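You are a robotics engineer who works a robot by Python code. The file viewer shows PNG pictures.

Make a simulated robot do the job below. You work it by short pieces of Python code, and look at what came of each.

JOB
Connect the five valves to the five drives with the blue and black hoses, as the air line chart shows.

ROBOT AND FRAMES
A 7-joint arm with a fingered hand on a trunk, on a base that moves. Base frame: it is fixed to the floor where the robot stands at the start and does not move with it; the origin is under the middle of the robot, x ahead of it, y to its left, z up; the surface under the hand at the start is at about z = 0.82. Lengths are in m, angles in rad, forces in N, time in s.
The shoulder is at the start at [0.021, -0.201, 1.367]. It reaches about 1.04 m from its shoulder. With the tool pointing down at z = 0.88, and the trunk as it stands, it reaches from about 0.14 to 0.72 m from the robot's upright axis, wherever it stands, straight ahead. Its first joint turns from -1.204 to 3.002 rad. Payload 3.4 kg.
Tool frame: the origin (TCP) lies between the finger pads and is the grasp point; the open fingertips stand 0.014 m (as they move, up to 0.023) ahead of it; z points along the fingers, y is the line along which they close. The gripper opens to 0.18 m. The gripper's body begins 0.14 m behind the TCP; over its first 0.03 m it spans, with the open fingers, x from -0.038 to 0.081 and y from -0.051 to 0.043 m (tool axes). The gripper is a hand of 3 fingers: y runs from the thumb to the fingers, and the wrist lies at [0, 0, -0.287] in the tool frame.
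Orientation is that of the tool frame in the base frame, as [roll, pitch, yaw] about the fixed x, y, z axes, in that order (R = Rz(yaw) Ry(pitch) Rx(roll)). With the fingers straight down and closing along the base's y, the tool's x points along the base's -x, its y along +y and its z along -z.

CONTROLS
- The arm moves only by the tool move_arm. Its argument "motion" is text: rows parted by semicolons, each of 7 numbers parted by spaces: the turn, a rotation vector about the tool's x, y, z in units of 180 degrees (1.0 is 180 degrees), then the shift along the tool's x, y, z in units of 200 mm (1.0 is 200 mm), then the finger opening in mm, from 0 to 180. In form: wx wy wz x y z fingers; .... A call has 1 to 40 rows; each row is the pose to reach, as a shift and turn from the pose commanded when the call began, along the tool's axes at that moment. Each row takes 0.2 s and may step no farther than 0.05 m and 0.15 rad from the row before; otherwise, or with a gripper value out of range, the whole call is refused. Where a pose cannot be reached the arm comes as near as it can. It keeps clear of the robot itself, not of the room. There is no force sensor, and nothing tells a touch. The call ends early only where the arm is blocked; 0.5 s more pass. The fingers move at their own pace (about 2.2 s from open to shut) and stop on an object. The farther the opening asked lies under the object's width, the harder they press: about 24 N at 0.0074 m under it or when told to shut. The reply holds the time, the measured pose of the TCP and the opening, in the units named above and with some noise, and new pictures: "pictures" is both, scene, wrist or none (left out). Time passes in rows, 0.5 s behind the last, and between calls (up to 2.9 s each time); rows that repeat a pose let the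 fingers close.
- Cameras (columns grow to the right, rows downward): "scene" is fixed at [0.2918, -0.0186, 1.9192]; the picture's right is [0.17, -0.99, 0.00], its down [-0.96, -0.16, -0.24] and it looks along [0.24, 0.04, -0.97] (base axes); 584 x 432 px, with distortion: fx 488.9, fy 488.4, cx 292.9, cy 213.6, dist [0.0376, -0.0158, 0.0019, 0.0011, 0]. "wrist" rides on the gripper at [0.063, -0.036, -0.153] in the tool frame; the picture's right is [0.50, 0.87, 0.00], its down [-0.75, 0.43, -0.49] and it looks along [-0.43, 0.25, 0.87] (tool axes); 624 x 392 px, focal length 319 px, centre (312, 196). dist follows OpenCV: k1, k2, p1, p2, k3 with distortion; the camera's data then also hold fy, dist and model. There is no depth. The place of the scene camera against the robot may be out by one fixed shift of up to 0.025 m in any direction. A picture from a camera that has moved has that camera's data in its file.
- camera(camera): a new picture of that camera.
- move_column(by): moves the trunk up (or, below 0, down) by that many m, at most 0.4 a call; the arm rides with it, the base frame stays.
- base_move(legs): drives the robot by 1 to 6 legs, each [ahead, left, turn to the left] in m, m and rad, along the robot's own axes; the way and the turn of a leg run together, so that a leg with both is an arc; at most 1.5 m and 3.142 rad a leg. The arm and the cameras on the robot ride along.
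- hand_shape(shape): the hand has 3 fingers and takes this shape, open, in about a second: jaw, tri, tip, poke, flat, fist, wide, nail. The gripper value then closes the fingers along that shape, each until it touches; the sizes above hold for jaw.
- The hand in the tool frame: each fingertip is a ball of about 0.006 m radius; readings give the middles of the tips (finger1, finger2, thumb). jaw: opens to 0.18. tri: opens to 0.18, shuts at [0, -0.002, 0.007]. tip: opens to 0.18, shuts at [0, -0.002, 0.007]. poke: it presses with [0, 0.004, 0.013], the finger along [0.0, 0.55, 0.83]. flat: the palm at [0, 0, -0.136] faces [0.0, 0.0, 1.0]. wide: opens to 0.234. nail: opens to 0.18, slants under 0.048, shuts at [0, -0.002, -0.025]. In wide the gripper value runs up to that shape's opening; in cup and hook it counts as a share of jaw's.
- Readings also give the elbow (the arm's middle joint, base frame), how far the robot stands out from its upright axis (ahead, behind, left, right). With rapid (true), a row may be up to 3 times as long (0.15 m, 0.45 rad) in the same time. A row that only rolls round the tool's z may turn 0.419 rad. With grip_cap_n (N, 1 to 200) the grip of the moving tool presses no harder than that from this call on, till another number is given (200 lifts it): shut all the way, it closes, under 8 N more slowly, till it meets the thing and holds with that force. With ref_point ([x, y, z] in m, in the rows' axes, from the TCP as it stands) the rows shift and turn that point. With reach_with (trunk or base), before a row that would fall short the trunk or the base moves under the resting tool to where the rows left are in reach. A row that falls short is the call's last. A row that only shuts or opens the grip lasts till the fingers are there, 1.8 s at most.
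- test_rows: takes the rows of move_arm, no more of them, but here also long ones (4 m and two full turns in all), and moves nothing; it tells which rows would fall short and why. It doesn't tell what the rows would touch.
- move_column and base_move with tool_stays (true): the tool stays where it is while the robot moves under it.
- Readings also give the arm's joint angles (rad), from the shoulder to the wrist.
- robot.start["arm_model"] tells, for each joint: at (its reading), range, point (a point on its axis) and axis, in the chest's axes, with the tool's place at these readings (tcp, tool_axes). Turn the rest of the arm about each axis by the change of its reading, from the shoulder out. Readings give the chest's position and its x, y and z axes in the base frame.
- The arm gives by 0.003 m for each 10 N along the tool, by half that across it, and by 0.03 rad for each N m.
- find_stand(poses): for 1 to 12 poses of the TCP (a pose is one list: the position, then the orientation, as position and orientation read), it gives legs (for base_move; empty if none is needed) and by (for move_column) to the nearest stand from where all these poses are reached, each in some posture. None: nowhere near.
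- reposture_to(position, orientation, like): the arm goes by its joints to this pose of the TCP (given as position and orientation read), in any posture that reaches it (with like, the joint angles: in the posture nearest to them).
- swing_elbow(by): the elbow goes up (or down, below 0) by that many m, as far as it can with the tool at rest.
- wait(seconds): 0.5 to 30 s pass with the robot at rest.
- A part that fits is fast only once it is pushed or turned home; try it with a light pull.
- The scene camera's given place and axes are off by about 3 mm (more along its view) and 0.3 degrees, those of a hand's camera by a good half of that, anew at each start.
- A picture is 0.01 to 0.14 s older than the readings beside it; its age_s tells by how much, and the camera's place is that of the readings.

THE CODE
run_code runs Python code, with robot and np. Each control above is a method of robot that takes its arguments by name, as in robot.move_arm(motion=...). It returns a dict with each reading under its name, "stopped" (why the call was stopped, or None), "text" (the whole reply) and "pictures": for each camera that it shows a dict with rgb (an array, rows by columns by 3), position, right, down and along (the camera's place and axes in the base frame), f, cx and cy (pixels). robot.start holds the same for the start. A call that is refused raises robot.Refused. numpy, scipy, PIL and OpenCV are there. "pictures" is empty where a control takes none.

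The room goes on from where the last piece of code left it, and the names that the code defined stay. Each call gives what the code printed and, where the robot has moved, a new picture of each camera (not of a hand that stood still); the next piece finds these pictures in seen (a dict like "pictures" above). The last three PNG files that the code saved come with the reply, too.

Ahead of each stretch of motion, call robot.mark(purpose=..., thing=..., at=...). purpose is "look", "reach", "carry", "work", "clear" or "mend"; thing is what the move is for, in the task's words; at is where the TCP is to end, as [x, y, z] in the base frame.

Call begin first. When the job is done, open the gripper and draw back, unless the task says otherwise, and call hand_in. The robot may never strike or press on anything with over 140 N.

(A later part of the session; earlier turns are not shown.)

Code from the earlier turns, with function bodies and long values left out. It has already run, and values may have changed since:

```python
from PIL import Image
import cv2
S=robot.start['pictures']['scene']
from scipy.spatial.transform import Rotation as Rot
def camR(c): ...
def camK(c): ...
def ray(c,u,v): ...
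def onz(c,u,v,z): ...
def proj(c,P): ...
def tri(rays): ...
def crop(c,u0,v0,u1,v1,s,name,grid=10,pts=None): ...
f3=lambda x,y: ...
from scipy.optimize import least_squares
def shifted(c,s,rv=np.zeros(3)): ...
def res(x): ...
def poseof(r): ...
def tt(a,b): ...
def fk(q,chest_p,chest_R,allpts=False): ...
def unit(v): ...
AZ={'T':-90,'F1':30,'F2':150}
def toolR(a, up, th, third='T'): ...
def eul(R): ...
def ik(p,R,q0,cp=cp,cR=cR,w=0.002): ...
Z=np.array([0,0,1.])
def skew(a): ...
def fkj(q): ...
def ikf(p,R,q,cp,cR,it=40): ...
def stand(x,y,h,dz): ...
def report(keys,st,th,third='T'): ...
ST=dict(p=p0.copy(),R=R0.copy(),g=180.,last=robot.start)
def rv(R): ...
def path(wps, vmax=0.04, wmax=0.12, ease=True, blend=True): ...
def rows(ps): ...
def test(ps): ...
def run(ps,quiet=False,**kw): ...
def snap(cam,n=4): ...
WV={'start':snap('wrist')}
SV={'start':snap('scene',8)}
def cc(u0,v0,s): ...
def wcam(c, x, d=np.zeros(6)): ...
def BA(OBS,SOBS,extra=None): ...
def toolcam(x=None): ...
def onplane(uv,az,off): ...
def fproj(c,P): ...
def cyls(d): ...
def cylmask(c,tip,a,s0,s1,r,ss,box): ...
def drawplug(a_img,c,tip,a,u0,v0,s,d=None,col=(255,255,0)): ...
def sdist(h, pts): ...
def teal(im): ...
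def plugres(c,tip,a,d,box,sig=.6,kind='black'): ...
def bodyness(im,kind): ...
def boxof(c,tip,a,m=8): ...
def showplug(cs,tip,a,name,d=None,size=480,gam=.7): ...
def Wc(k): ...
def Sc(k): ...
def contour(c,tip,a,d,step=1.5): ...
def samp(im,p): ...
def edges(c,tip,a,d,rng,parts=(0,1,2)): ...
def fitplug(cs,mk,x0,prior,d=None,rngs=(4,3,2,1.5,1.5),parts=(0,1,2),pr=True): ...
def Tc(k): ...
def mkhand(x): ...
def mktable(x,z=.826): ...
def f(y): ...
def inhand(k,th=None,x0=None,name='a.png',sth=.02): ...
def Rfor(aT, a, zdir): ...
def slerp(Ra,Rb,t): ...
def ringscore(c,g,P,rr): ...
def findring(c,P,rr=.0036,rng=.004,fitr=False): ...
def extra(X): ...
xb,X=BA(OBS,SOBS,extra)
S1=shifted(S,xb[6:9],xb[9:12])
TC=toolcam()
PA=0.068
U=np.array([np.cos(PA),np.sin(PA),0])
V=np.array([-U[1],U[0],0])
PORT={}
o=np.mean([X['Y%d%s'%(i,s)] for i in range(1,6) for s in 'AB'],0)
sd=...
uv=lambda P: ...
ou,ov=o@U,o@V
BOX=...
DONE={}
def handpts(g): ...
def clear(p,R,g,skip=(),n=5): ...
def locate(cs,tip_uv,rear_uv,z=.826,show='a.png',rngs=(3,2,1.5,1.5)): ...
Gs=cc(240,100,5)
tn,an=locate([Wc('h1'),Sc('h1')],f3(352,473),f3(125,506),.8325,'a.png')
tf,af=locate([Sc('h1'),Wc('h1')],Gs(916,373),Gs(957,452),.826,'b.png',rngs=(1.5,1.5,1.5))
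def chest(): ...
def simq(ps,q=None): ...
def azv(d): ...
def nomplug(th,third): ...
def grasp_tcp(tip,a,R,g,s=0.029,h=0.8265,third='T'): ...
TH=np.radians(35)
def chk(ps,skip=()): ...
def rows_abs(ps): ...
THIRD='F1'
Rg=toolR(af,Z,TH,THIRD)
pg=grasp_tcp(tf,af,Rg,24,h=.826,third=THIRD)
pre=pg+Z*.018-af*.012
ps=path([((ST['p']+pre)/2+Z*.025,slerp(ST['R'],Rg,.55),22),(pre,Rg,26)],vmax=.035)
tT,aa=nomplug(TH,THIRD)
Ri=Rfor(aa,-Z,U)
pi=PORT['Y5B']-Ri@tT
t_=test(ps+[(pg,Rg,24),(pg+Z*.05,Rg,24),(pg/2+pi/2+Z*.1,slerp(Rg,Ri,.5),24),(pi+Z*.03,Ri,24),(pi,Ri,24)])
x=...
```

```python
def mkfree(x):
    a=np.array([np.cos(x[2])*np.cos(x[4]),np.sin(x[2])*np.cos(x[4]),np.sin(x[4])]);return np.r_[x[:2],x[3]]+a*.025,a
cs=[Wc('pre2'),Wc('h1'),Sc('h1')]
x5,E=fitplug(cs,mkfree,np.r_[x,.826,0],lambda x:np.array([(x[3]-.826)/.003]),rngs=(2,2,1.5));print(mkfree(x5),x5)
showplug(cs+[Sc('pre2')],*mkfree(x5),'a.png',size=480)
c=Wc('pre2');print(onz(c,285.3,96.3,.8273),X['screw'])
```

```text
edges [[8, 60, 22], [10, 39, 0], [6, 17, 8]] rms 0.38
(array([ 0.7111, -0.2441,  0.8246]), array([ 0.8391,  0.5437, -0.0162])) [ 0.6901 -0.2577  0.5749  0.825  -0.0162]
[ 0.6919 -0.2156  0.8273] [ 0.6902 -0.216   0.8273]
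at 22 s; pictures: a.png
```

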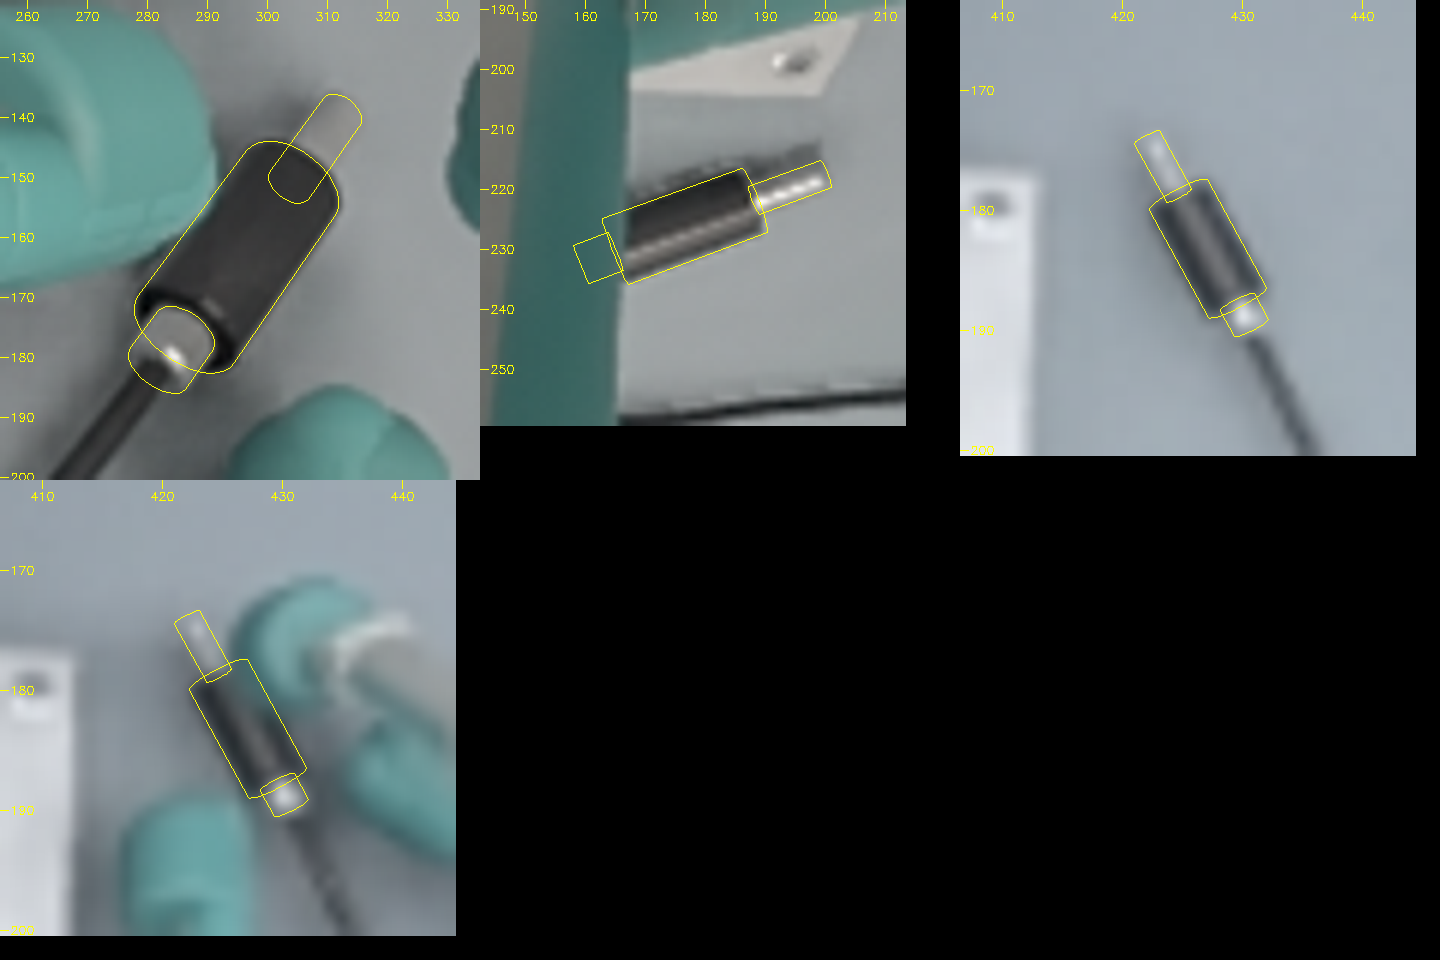

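```python
ST['p']=ST['p']+np.array([.0002,.0006,.00145])
tf,af=mkfree(x5);tf[2]=.826;af[2]=0;af=unit(af);tf=tf-np.array([.0004,0,0])
Rg=toolR(af,Z,TH,THIRD)
G_=lambda g,h:grasp_tcp(tf,af,Rg,g,s=.0285,h=h,third=THIRD)
ps=[(G_(25,.835)-af*.003,slerp(ST['R'],Rg,.7),25),(G_(24,.827),Rg,24),(G_(22,.823),Rg,22),(G_(16,.822),Rg,17),(G_(16,.822),Rg,11),(G_(16,.822),Rg,11)]
print(chk(ps,('table',)))
r=run(ps,grip_cap_n=4)
WV['g2']=snap('wrist')
p,R=poseof(r);print(p+np.array(r['fingertips'])@R.T, ST['p']+np.array(r['fingertips'])@ST['R'].T)
crop(WV['g2'],230,100,390,250,8,'a.png')
```

```text
(10.1, 'plate', 'T.1.0', 2)
t 23.5 pos [ 0.6853 -0.2583  0.8343] err mm [-0.   2.3  2.6] rot [ 0.0033 -0.0053  0.0018] w 0.0162 q [ 0.67  0.92 -1.38  1.36  0.08  0.04  2.05] 
tips [[6.6, 4.1, 4.9], [-9.7, 7.7, 6.2], [-0.4, -11.4, 6.2]] chest [0.0034, -0.0066, 1.3726]
[[ 0.6925 -0.2539  0.8379]
 [ 0.6937 -0.2666  0.827 ]
 [ 0.6814 -0.2493  0.8258]] [[ 0.6926 -0.2562  0.8353]
 [ 0.6937 -0.2689  0.8245]
 [ 0.6814 -0.2516  0.8232]]
at 24 s; pictures: scene, wrist, a.png
```

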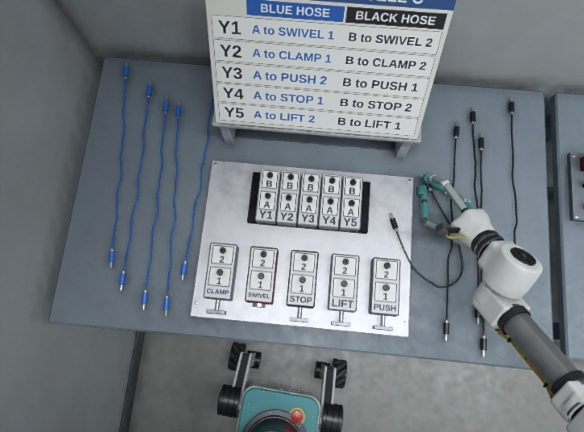

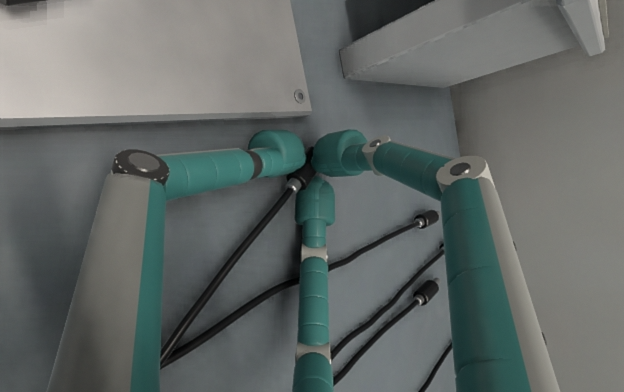

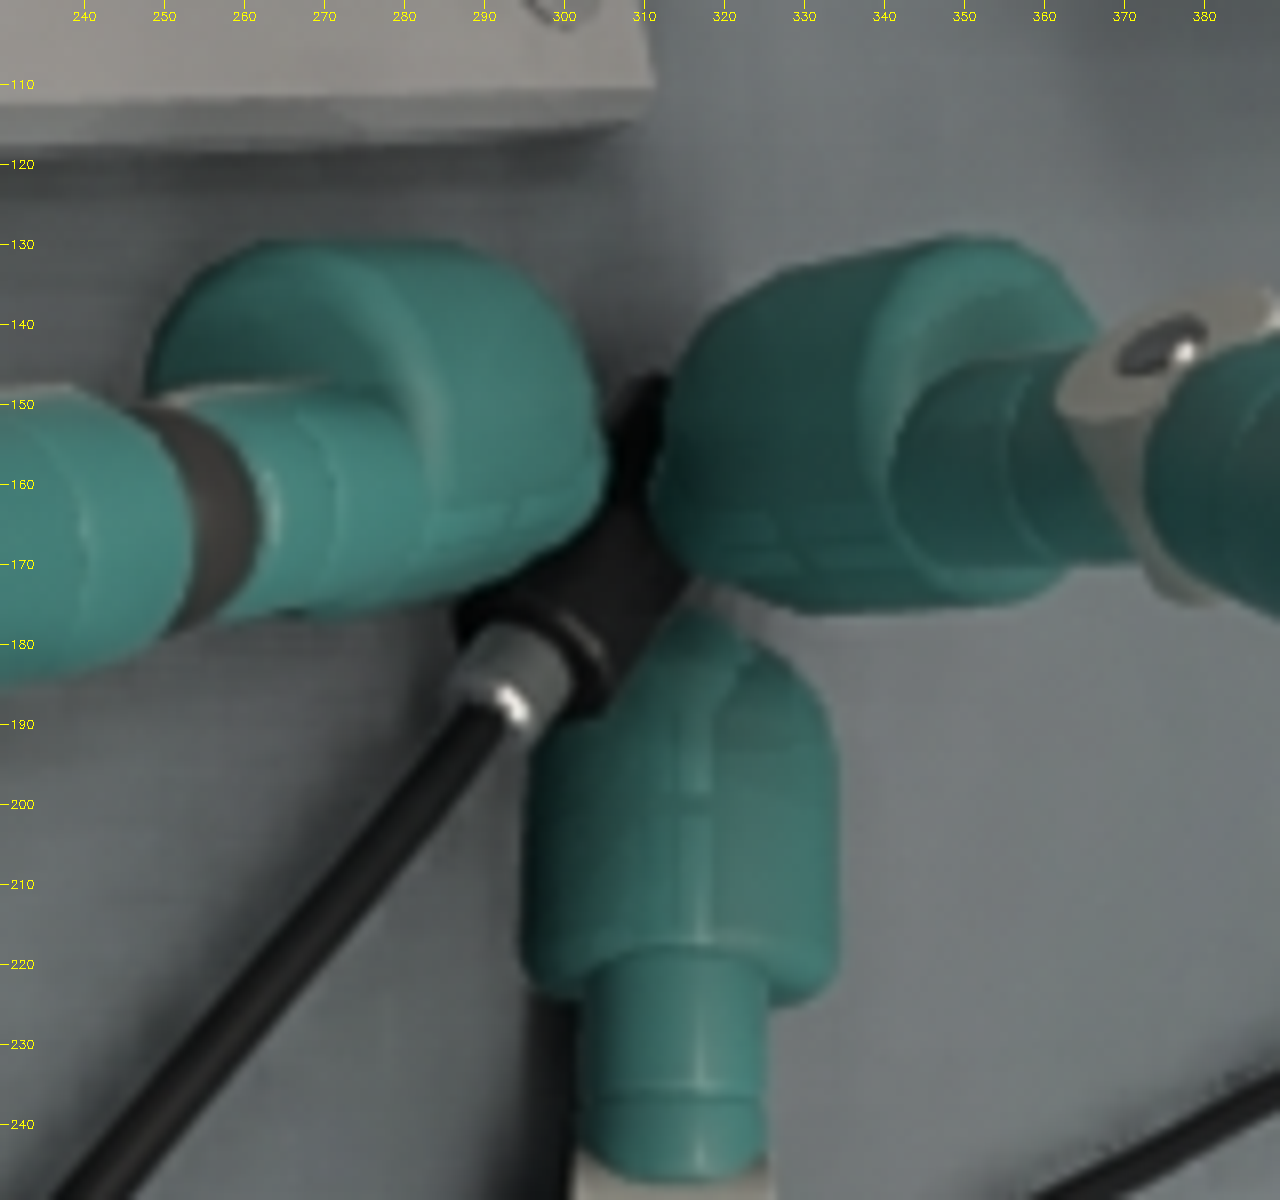

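```python
IDX={'F1':0,'F2':1,'T':2}
def mkhand(x,third=None):
    e=azv(AZ[third or THIRD]);l=np.cross(Z,e);a=unit(l*x[3]+e*np.sin(x[4])+Z*np.cos(x[4]));return x[:3]+a*.027,a
def inhand(k,th=None,x0=None,name='a.png',sth=.03,sl=.1,rngs=(4,3,2,1.5,1.5)):
    tp=WV[k]['tips'];i3=IDX[THIRD];ip=[i for i in range(3) if i!=i3];m=tp[ip].mean(0);th=TH if th is None else th
    x0=np.r_[m+[0,0,.001],0,th] if x0 is None else x0
    def prior(x):
        tip,a=mkhand(x);ds=[np.linalg.norm(np.cross(t-tip,a)) for t in tp]
        return np.array([(ds[ip[0]]-ds[ip[1]])/.0006,(ds[i3]-.0115)/.002,x[3]/sl,(x[4]-th)/sth])*2
    x,E=fitplug([Tc(k)],mkhand,x0,prior,rngs=rngs);tip,a=mkhand(x)
    n=unit(tp[i3]-tip-a*((tp[i3]-tip)@a));w=m-tip
    print('centre',np.round(x[:3]*1e3,1),'tip',np.round(tip*1e3,1),'a',a,'theta',np.degrees(x[4]).round(1),'ball dist',[float(round(np.linalg.norm(np.cross(t-tip,a))*1e3,1)) for t in tp],'s',[float(round((tip-t)@a*1e3,1)) for t in tp],'pinch above axis',round(w@n*1e3,1))
    im=crop(np.clip((WV[k]['f32']/255)**.6*290,0,255).astype(np.uint8),271,125,351,205,8,None,pts=np.vstack(E[0]));drawplug(im,TC,tip,a,271,125,8)
    if name: Image.fromarray(im).save(name)
    return tip,a,x
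def cmpw(ks,name='b.png',box=(271,125,351,205),s=7):
    Image.fromarray(np.hstack([crop(np.clip((WV[k]['f32']/255)**.6*290,0,255).astype(np.uint8),*box,s,None) for k in ks])).save(name)
inhand('g2',name=None)
robot.mark(purpose='carry',thing='plug of the first black hose to port B of Y5',at=[float(v) for v in pi])
b=ST['p'].copy()
r=run([(b+Z*h,Rg,11) for h in (.006,.016,.03,.045,.055)])
WV['l2']=snap('wrist');SV['l2']=snap('scene')
tipT,aT,xh=inhand('l2');cmpw(['g2','l2'])
```

```text
edges [[0, 27, 30]] rms 0.41
centre [-4.3 -1.6 10.3] tip [ 9.8  5.  32.3] a [0.5256 0.2426 0.8154] theta 35.3 ball dist [13.2, 10.8, 10.7] s [24.2, 30.9, 30.6] pinch above axis 1.7
t 25.1 pos [ 0.685  -0.2601  0.8859] err mm [-0.3  0.5 -0.8] rot [-0.0009 -0.0009 -0.0006] w 0.0145 q [ 0.8   1.02 -1.5   1.52  0.12 -0.04  2.1 ] 
tips [[5.8, 3.9, 6.0], [-10.0, 6.5, 6.0], [0.7, -12.3, 5.5]] chest [0.0047, -0.0072, 1.3729]
edges [[0, 31, 31]] rms 0.29
centre [-4.3 -2.7  9.7] tip [ 9.2  5.  31.8] a [0.4995 0.2843 0.8184] theta 35.1 ball dist [12.0, 11.0, 11.0] s [23.1, 30.2, 30.6] pinch above axis 1.9
at 28 s; pictures: scene, wrist, a.png, b.png
```

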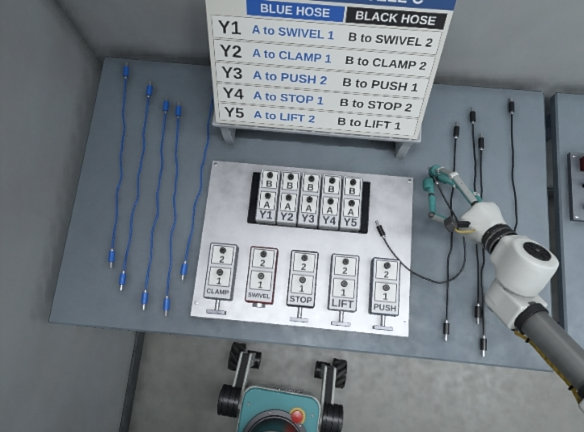

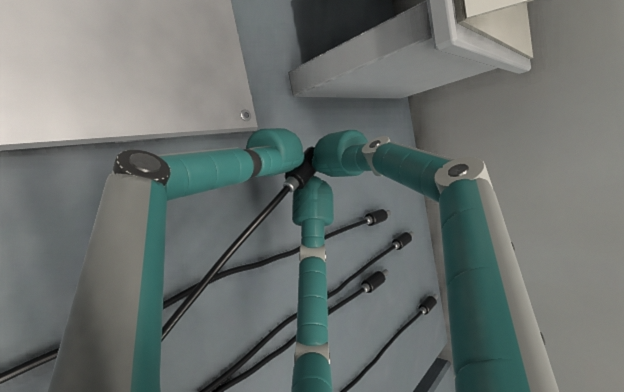

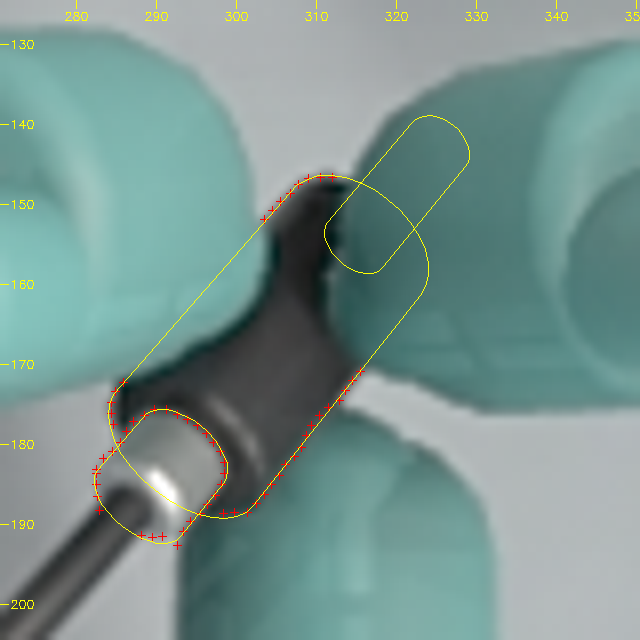

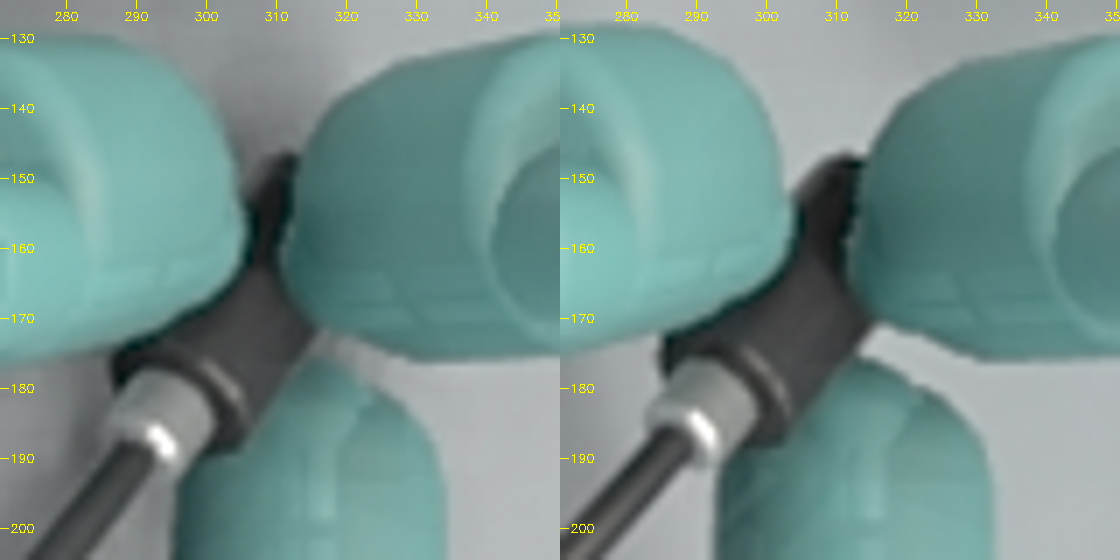

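```python
WV['l2b']=snap('wrist')
tipT,aT,xh=inhand('l2b',x0=xh,name=None);cmpw(['l2','l2b'],s=9)
def shift(k1,k2,box):
    u0,v0,u1,v1=box;a=WV[k1]['f32'].mean(2).astype(np.float32);b=WV[k2]['f32'].mean(2).astype(np.float32)
    M=np.array([[1,0,u0],[0,1,v0]],np.float32);cc_,M=cv2.findTransformECC(a[v0:v1,u0:u1],b,M,cv2.MOTION_TRANSLATION,(3,100,1e-6),None,1);return np.round(M[:,2]-[u0,v0],2),round(cc_,3)
FB=dict(T=(270,128,303,165),F1=(316,130,350,174),F2=(305,192,338,225),ferr=(282,172,302,194),front=(304,143,314,153))
for k,b in FB.items(): print(k,shift('l2','l2b',b))
```

```text
edges [[0, 31, 31]] rms 0.3
centre [-4.3 -2.7  9.7] tip [ 9.3  5.  31.7] a [0.5009 0.2845 0.8174] theta 35.2 ball dist [12.0, 11.0, 11.0] s [23.1, 30.3, 30.7] pinch above axis 1.9
T (array([ 0.  , -0.02]), 0.999)
F1 (array([-0.08,  0.04]), 0.999)
F2 (array([0.02, 0.01]), 0.999)
ferr (array([0.02, 0.11]), 0.995)
front (array([-0.07, -0.02]), 0.999)
at 28 s; pictures: b.png
```

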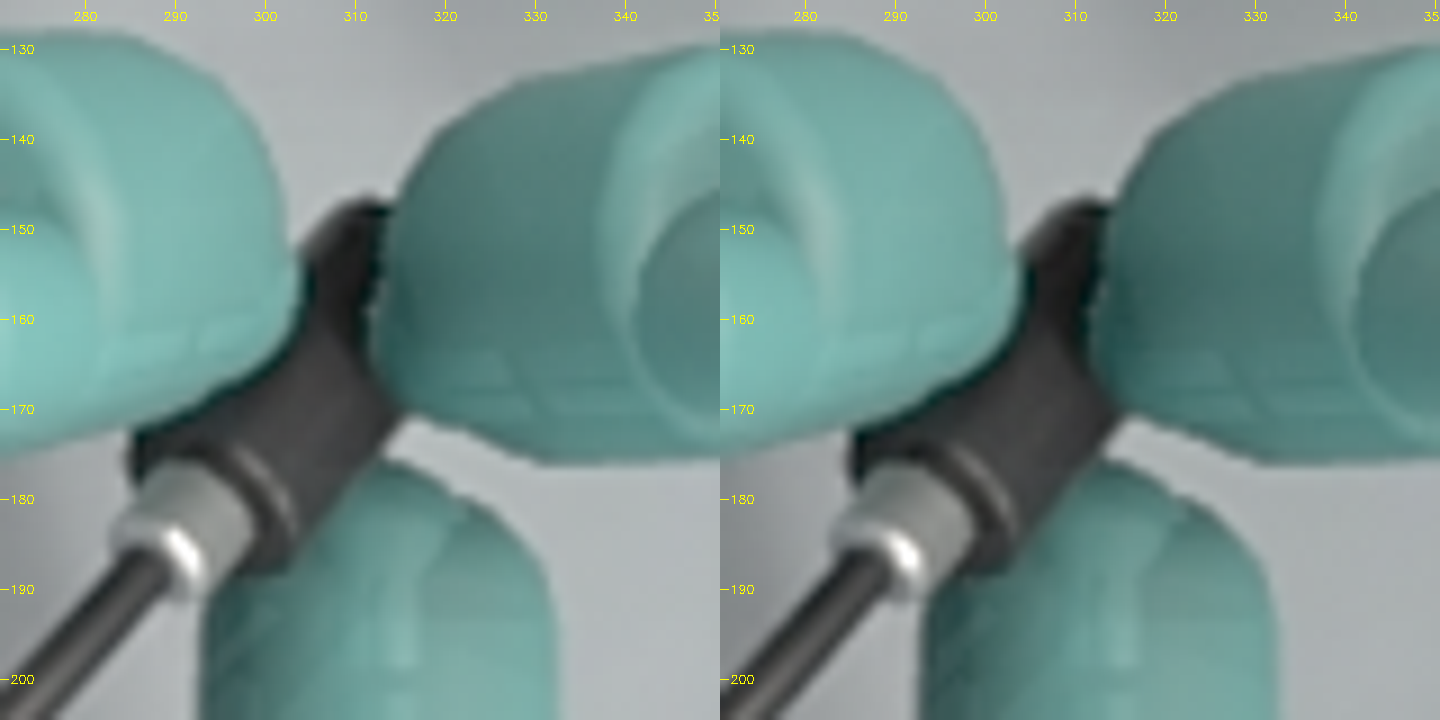

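```python
Ri=Rfor(aT,-Z,U);hov=PORT['Y5B']+Z*.025-Ri@tipT
print(rv(ST['R'].T@Ri))
Rmid=slerp(ST['R'],Ri,.55);pm=np.array([.655,-.17,.945])
ps=path([(ST['p']*.6+pm*.4+Z*.015,slerp(ST['R'],Ri,.2),11),(pm,Rmid,11)],vmax=.03,wmax=.14)
t_=test(ps+[(hov,Ri,11)]);print(len(ps),chk(ps),t_)
r=run(ps);WV['c2']=snap('wrist');SV['c2']=snap('scene')
tipT2,aT2,xh2=inhand('c2',x0=xh,sth=.1);cmpw(['l2','c2'],s=9)
```

```text
[ 0.6578 -0.2014 -2.6922]
13 (31.6, 'chart', 'F2.1.0', 8) every row is in reach
fingertips at the last pose, as now bent (base frame): [[0.638, -0.085, 0.924], [0.647, -0.074, 0.931], [0.649, -0.095, 0.931]]
t 31.6 pos [ 0.656  -0.1692  0.9443] err mm [ 1.   0.8 -0.7] rot [-0.0001  0.0078 -0.0075] w 0.0144 q [ 1.77  0.74 -2.58  1.8   0.43 -0.27  0.99] 
tips [[5.8, 3.9, 6.0], [-10.0, 6.5, 6.0], [0.7, -12.3, 5.5]] chest [0.0032, -0.0068, 1.3879]
edges [[0, 26, 22]] rms 0.42
centre [-4.3 -2.4  9.7] tip [ 9.3  7.1 31. ] a [0.5018 0.3529 0.7897] theta 37.7 ball dist [11.6, 10.9, 11.0] s [22.6, 29.6, 31.3] pinch above axis 1.9
at 32 s; pictures: scene, wrist, a.png, b.png
```

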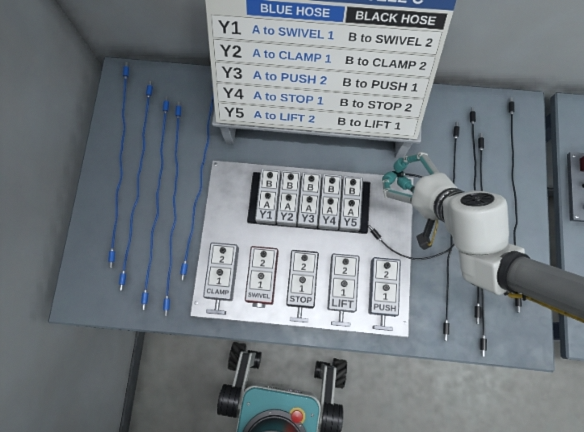

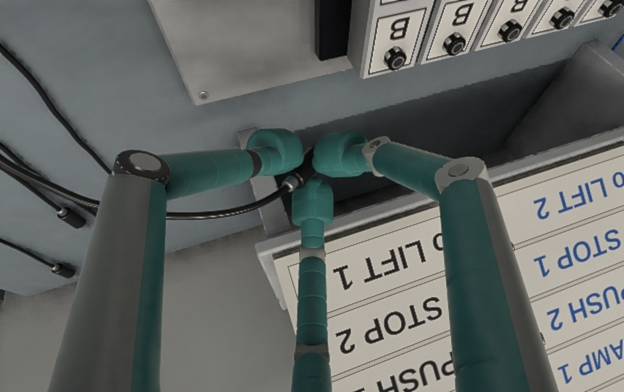

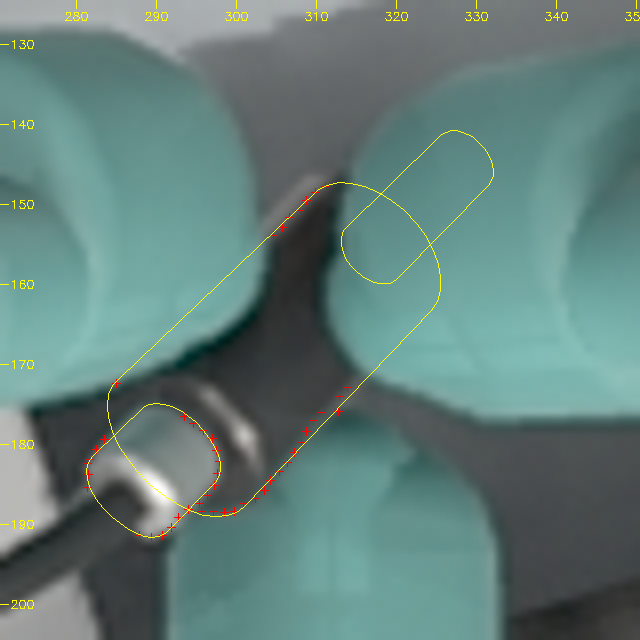

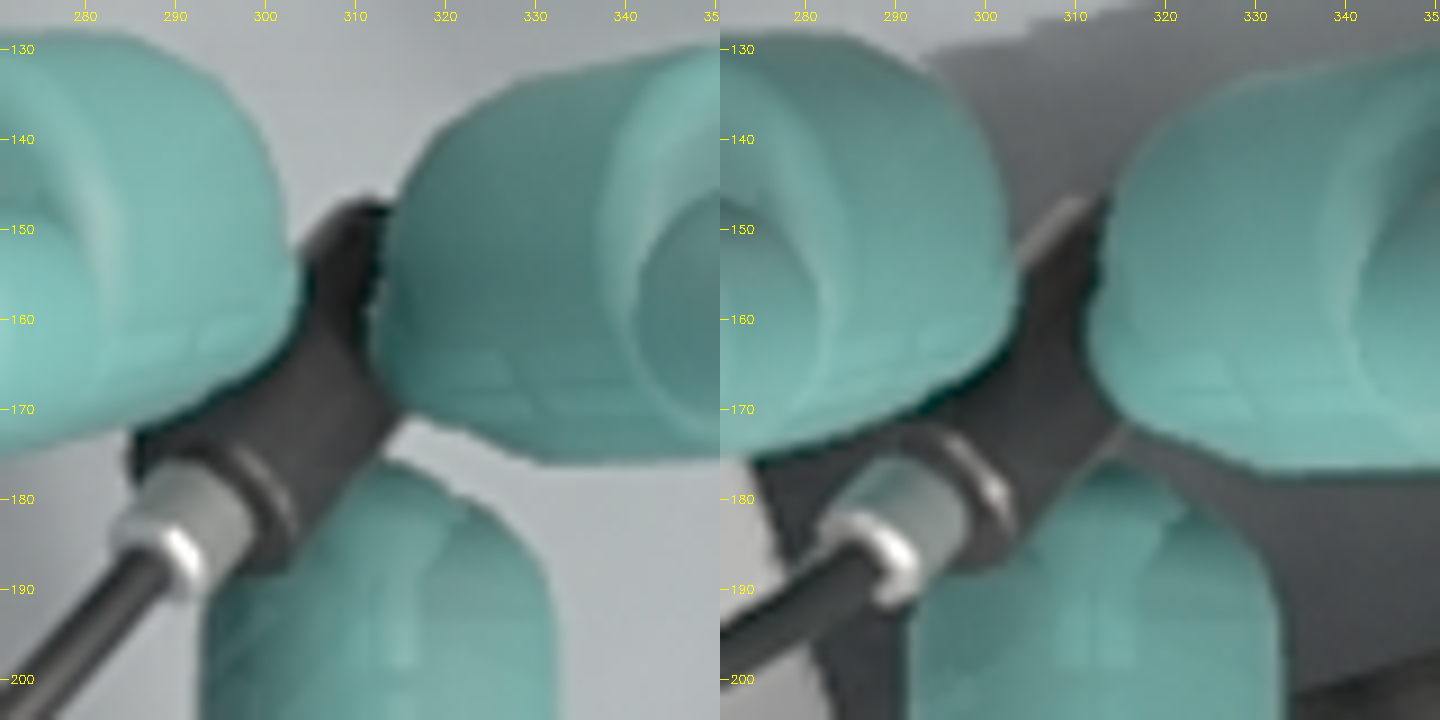

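```python
hov=PORT['Y5B']+Z*.018-Ri@tipT
ps=path([(ST['p']*.3+hov*.7+Z*.012,slerp(ST['R'],Ri,.75),11),(hov,Ri,11)],vmax=.03,wmax=.14)
print(len(ps),chk(ps))
r=run(ps);WV['h2']=snap('wrist');SV['h2']=snap('scene')
tipT2,aT2,xh2=inhand('h2',x0=xh,sth=.05,rngs=(2,1.5,1.5));cmpw(['l2','h2'],s=9)
for k,b in FB.items(): print(k,shift('l2','h2',b))
c=Wc('h2')
for k in('Y5B','Y5A','Y4B'): print(k,PORT[k],fproj(c,PORT[k]),findring(c,PORT[k],.00383))
Image.fromarray(WV['h2']['rgb']).resize((624*3,392*3),Image.LANCZOS).save('w.png')
```

```text
11 (32.7, 'fY5B', 'F1.0.0', 10)
t 34.4 pos [ 0.6406 -0.0855  0.9263] err mm [-0.2  0.   0.1] rot [ 0.0023 -0.0024  0.0026] w 0.0139 q [ 1.67  0.48 -2.46  1.9   0.48 -0.85 -0.05] 
tips [[5.8, 3.9, 6.0], [-10.0, 7.3, 6.7], [0.7, -12.3, 5.5]] chest [0.005, -0.0057, 1.3821]
edges [[0, 28, 30]] rms 0.38
centre [-4.2 -2.3 10.1] tip [ 9.8  5.7 31.8] a [0.5196 0.2945 0.802 ] theta 36.7 ball dist [11.9, 11.3, 11.3] s [23.3, 29.9, 31.1] pinch above axis 2.0
T (array([1.26, 3.16]), 0.503)
F1 (array([-12.87,   9.86]), 0.539)
Traceback (most recent call last):
  File "code35", line 7, in <module>
    for k,b in FB.items(): print(k,shift('l2','h2',b))
                                   ~~~~~^^^^^^^^^^^^^
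  File "code33", line 6, in shift
    M=np.array([[1,0,u0],[0,1,v0]],np.float32);cc_,M=cv2.findTransformECC(a[v0:v1,u0:u1],b,M,cv2.MOTION_TRANSLATION,(3,100,1e-6),None,1);return np.round(M[:,2]-[u0,v0],2),round(cc_,3)
                                                     ~~~~~~~~~~~~~~~~~~~~^^^^^^^^^^^^^^^^^^^^^^^^^^^^^^^^^^^^^^^^^^^^^^^^^^^^^^^^^^^^^^^
cv2.error: OpenCV(4.12.0) /io/opencv/modules/video/src/ecc.cpp:589: error: (-7:Iterations do not converge) The algorithm stopped before its convergence. The correlation is going to be minimized. Images may be uncorrelated or non-overlapped in function 'findTransformECC'
at 34 s; pictures: scene, wrist, a.png, b.png
```

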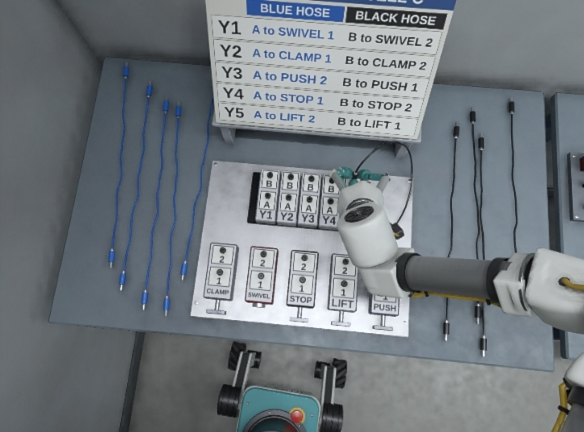

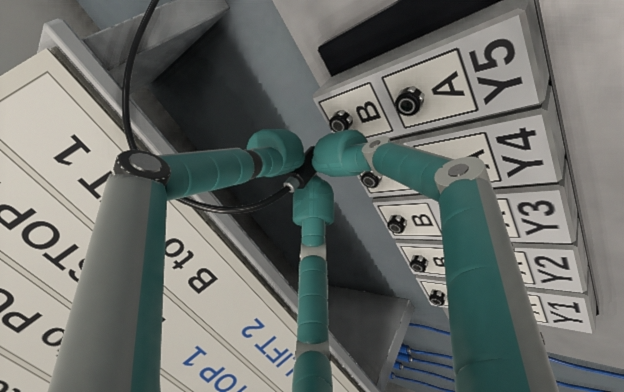

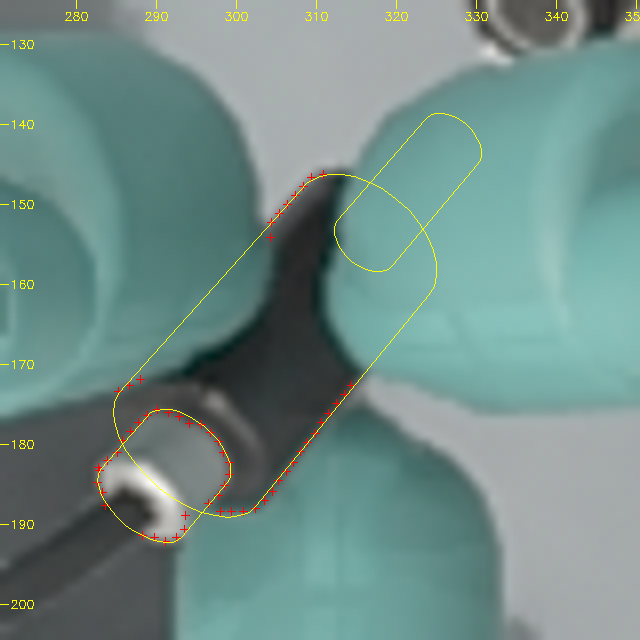

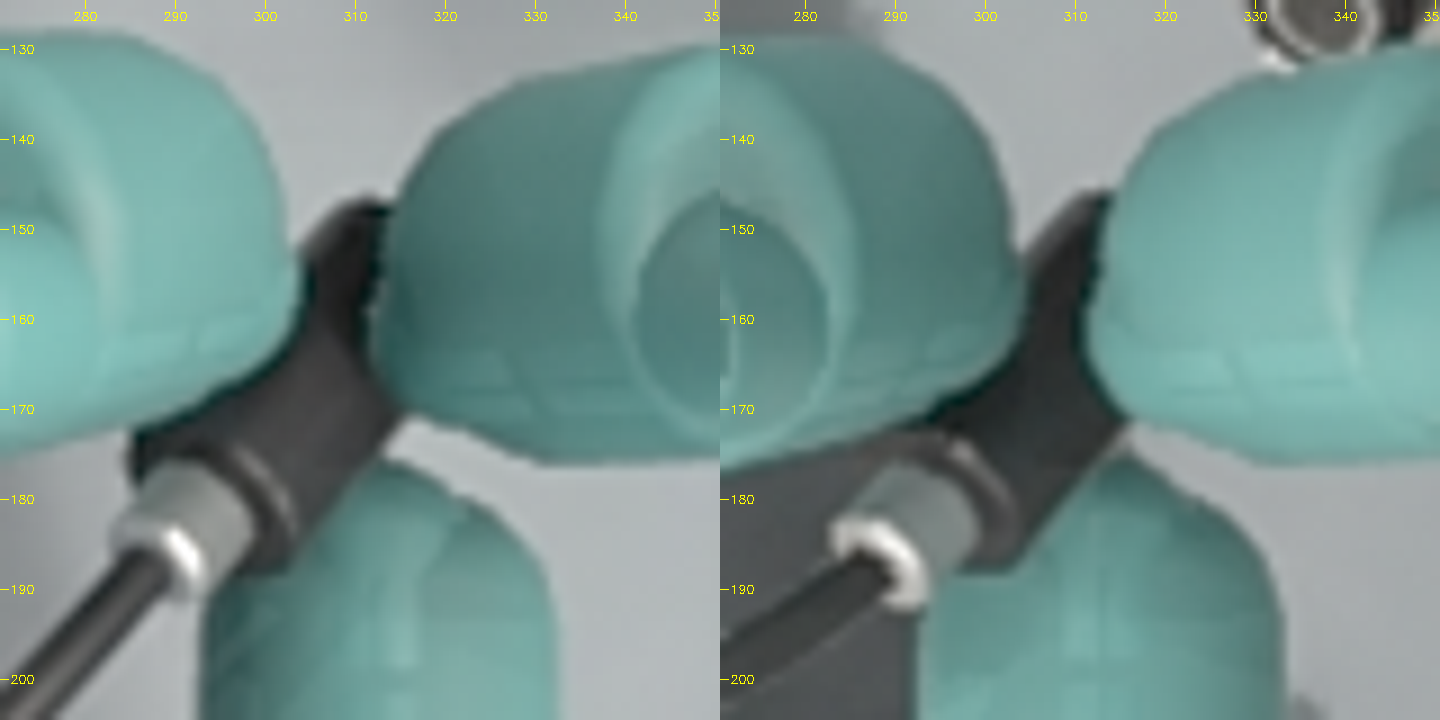

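```python
def camfrom(k,p,R):
    c=dict(TC);c['position']=p+R@TC['position'];c['right'],c['down'],c['along']=camR(TC)@R.T;c['rgb']=WV[k]['rgb'];c['f32']=WV[k]['f32'];return c
TC0=toolcam(np.zeros(6))
def toolest(k):
    w=WV[k];Rc=camR(w).T@camR(TC0);Rc=Rot.from_matrix(Rc).as_matrix();pc=w['position']-Rc@TC0['position']
    R=Rot.from_matrix([Rc,w['tool'][1]]).mean().as_matrix();return (pc+w['tool'][0]+w['cmd'][0])/3,R
def pnp(k,names=None,minscore=1.8,show=None,pr=True):
    p0_,R0_=toolest(k);c=camfrom(k,p0_,R0_);obs={}
    for n,P in PORT.items():
        if n in DONE or (names and n not in names): continue
        Q=camR(c)@(P-c['position']);u=fproj(c,P)[0]
        if Q[2]<.03 or Q[2]>.3 or not(6<u[0]<618 and 6<u[1]<386): continue
        if teal(c['f32'][int(u[1]),int(u[0])]): continue
        F_,uv_,sc,_=findring(c,P,.00383,rng=.003)
        if sc>minscore: obs[n]=(uv_,sc,F_-P)
    ns=list(obs)
    def pose(x): return p0_+x[:3],Rot.from_rotvec(x[3:]).as_matrix()@R0_
    def f(x):
        cc_=camfrom(k,*pose(x));e=[(fproj(cc_,PORT[n])[0]-obs[n][0])/.45 for n in ns]
        return np.r_[np.ravel(e),x[:3]/.0008,x[3:]/.002]
    s=least_squares(f,np.zeros(6),x_scale=.001,loss='soft_l1');p,R=pose(s.x)
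    if pr: print({n:(round(float(o[1]),1),np.round(o[2][:2]*1e3,1).tolist()) for n,o in obs.items()},'\ncorr',np.round(s.x*1e3,1),'res px',np.round(s.fun[:2*len(ns)]*.45,1),'vs cmd',np.round((p-WV[k]['cmd'][0])*1e3,1),np.round(rv(R@WV[k]['cmd'][1].T)*1e3,1))
    return p,R,obs
p,R,obs=pnp('h2')
for t_,a_ in((tipT,aT),(tipT2,aT2)): print('tip-port mm',np.round((p+R@t_-PORT['Y5B'])*1e3,1),'axis',R@a_)
im=crop(WV['h2'],290,60,470,320,5,'a.png',20,pts=[o[0] for o in obs.values()])
```

```text
{'Y4B': (2.0, [0.7, -0.5]), 'Y5A': (5.6, [0.6, -0.6]), 'Y5B': (2.4, [0.8, -0.6])} 
corr [-0.5  0.7 -0.2  0.1  0.2 -0. ] res px [ 0.  -0.1 -0.   0.1  0.1  0. ] vs cmd [-0.5  0.8 -0.5] [ 1.8 -3.4  1.8]
tip-port mm [-0.4  0.9 17.5] axis [ 0.0034  0.0018 -1.    ]
tip-port mm [-1.   1.1 17. ] axis [-0.0227 -0.0005 -0.9997]
at 34 s; pictures: a.png
```

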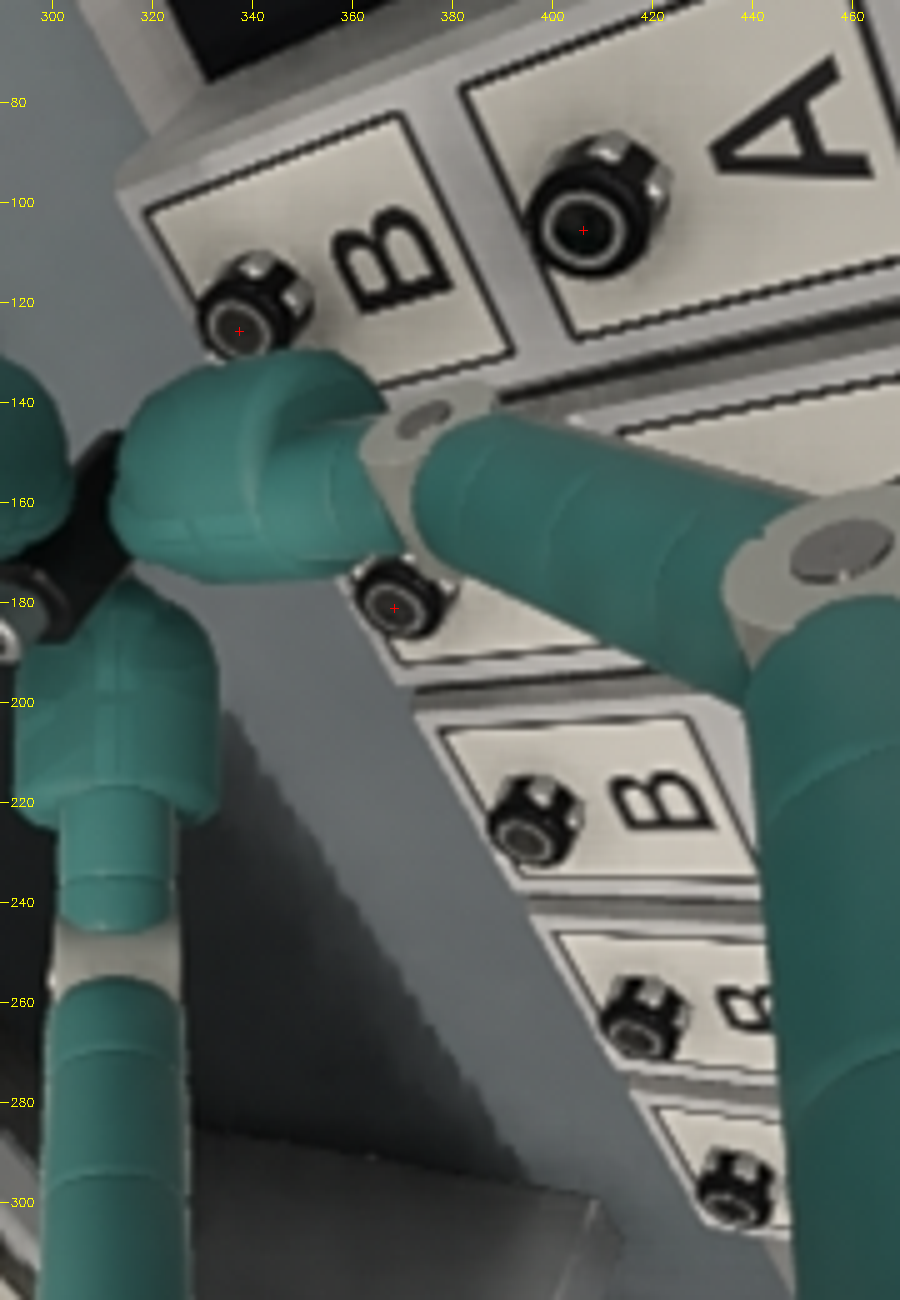

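```python
robot.mark(purpose='work',thing='black hose plug into port B of Y5',at=[float(v) for v in ST['p']+[.0008,-.001,-.030]])
b=ST['p']+np.array([.0008,-.001,0]);Rr=ST['R']
r=run([(b-Z*h,Rr,11) for h in (.007,.014,.018,.021,.0232)])
WV['i2']=snap('wrist');SV['i2']=snap('scene')
tipT3,aT3,xh3=inhand('i2',x0=xh2,sth=.1,rngs=(3,2,1.5,1.5));cmpw(['h2','i2'],s=9)
p,R,obs=pnp('i2');print('tip-port mm',np.round((p+R@tipT3-PORT['Y5B'])*1e3,1),'axis',R@aT3)
```

```text
t 36.0 pos [ 0.641  -0.0863  0.9032] err mm [-0.6  0.2  0.2] rot [ 0.0023 -0.0024  0.0026] w 0.0111 q [ 1.52  0.53 -2.32  1.85  0.44 -0.91 -0.16] 
tips [[7.9, 5.1, 6.9], [-7.7, 4.3, 5.7], [0.1, -10.7, 6.0]] chest [0.0048, -0.0048, 1.3839]
edges [[1, 18, 1]] rms 0.75
centre [-3.4 -3.   7.1] tip [ 7.4  3.6 30.9] a [0.402  0.2446 0.8823] theta 28.1 ball dist [12.4, 8.5, 8.4] s [20.6, 28.2, 28.4] pinch above axis 0.2
{'Y4A': (4.4, [0.6, 0.2]), 'Y4B': (2.3, [1.2, 0.2]), 'Y5A': (3.3, [0.6, -0.4])} 
corr [-0.2  0.6 -0.7 -0.3  0.2 -0.1] res px [-0.1 -0.2  0.2 -0.2  0.   0.3] vs cmd [-1.   1.2 -0.9] [ 2.2 -3.2  1.4]
tip-port mm [ 1.3  0.1 -4.1] axis [ 0.1256  0.025  -0.9918]
at 36 s; pictures: scene, wrist, a.png, b.png
```

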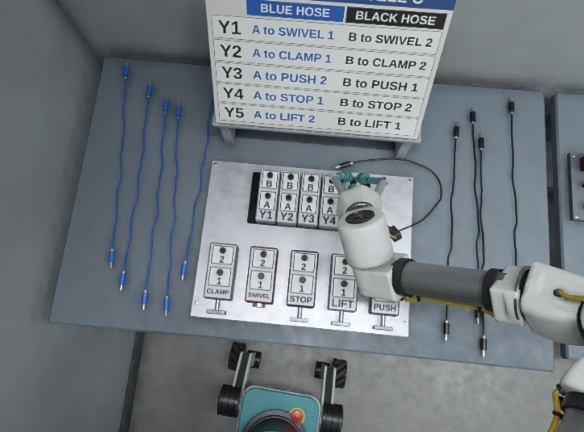

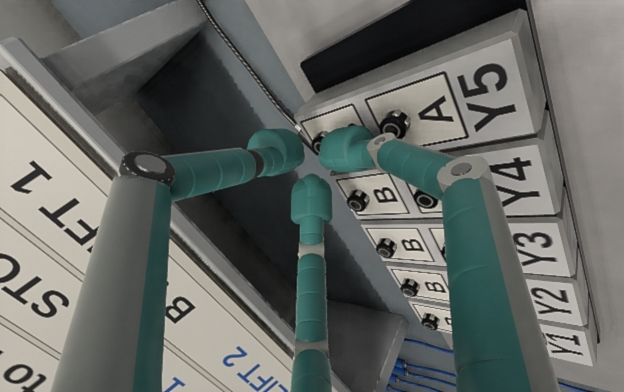

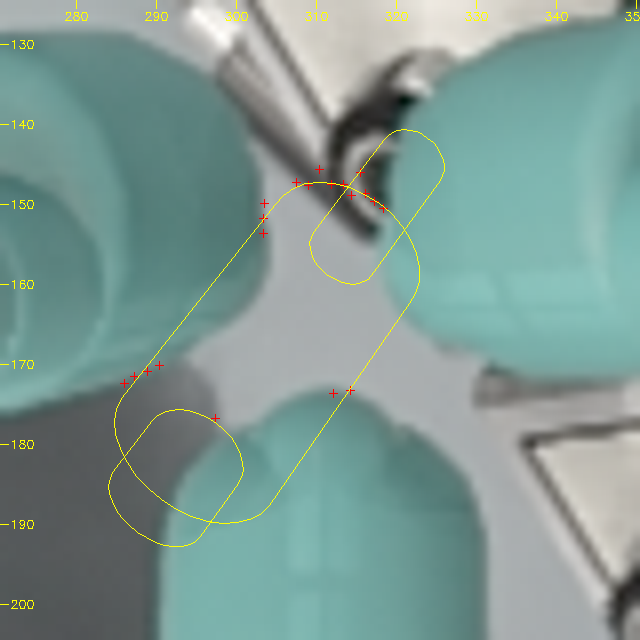

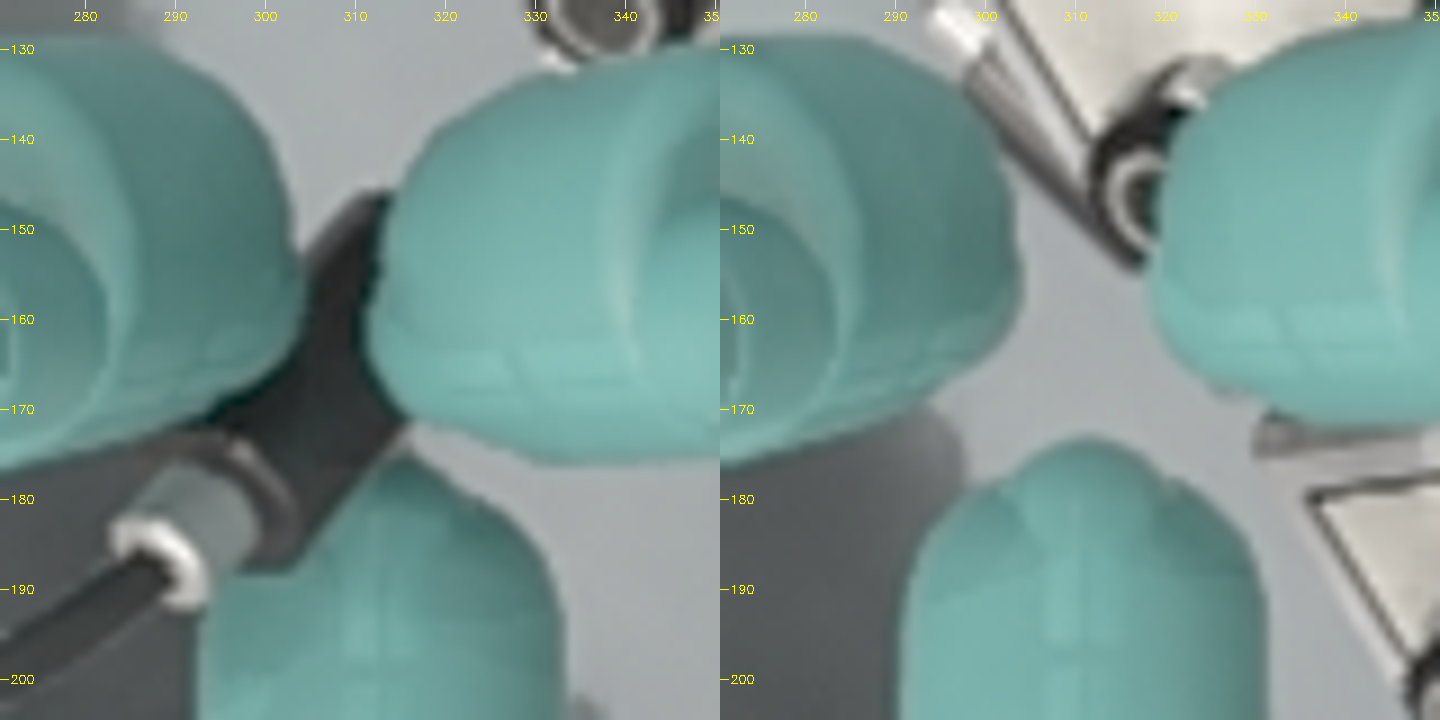

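```python
robot.mark(purpose='mend',thing='first black hose, other plug',at=[0.56,-0.27,0.98])
Rb=slerp(ST['R'],toolR(azv(100),Z,TH,'F1'),.5)
ps=path([(ST['p']+np.array([-.02,-.01,.05]),slerp(ST['R'],Rb,.1),20),(np.array([.56,-.27,.99]),Rb,26)],vmax=.035,wmax=.14)
t_=test(ps);print(len(ps),chk(ps),t_)
if t_.startswith('every'):
    r=run(ps);WV['b1']=snap('wrist');SV['b1']=snap('scene')
    crop(SV['b1'],240,110,520,340,5,'b.png',20)
```

```text
10 (25.8, 'fY5A', 'F1.0.3', 0) every row is in reach
fingertips at the last pose, as now bent (base frame): [[0.551, -0.26, 0.984], [0.571, -0.263, 0.985], [0.559, -0.278, 0.979]]
t 38.9 pos [ 0.5606 -0.2691  0.9908] err mm [0.6 0.9 0.8] rot [ 0.003  -0.0034  0.0025] w 0.0234 q [ 1.68  1.06 -1.99  1.83  1.79 -0.96 -0.81] 
tips [[15.5, 9.5, 8.1], [-16.4, 8.3, 7.6], [0.0, -19.5, 7.8]] chest [0.004, -0.0076, 1.3868]
at 39 s; pictures: scene, wrist, b.png
```

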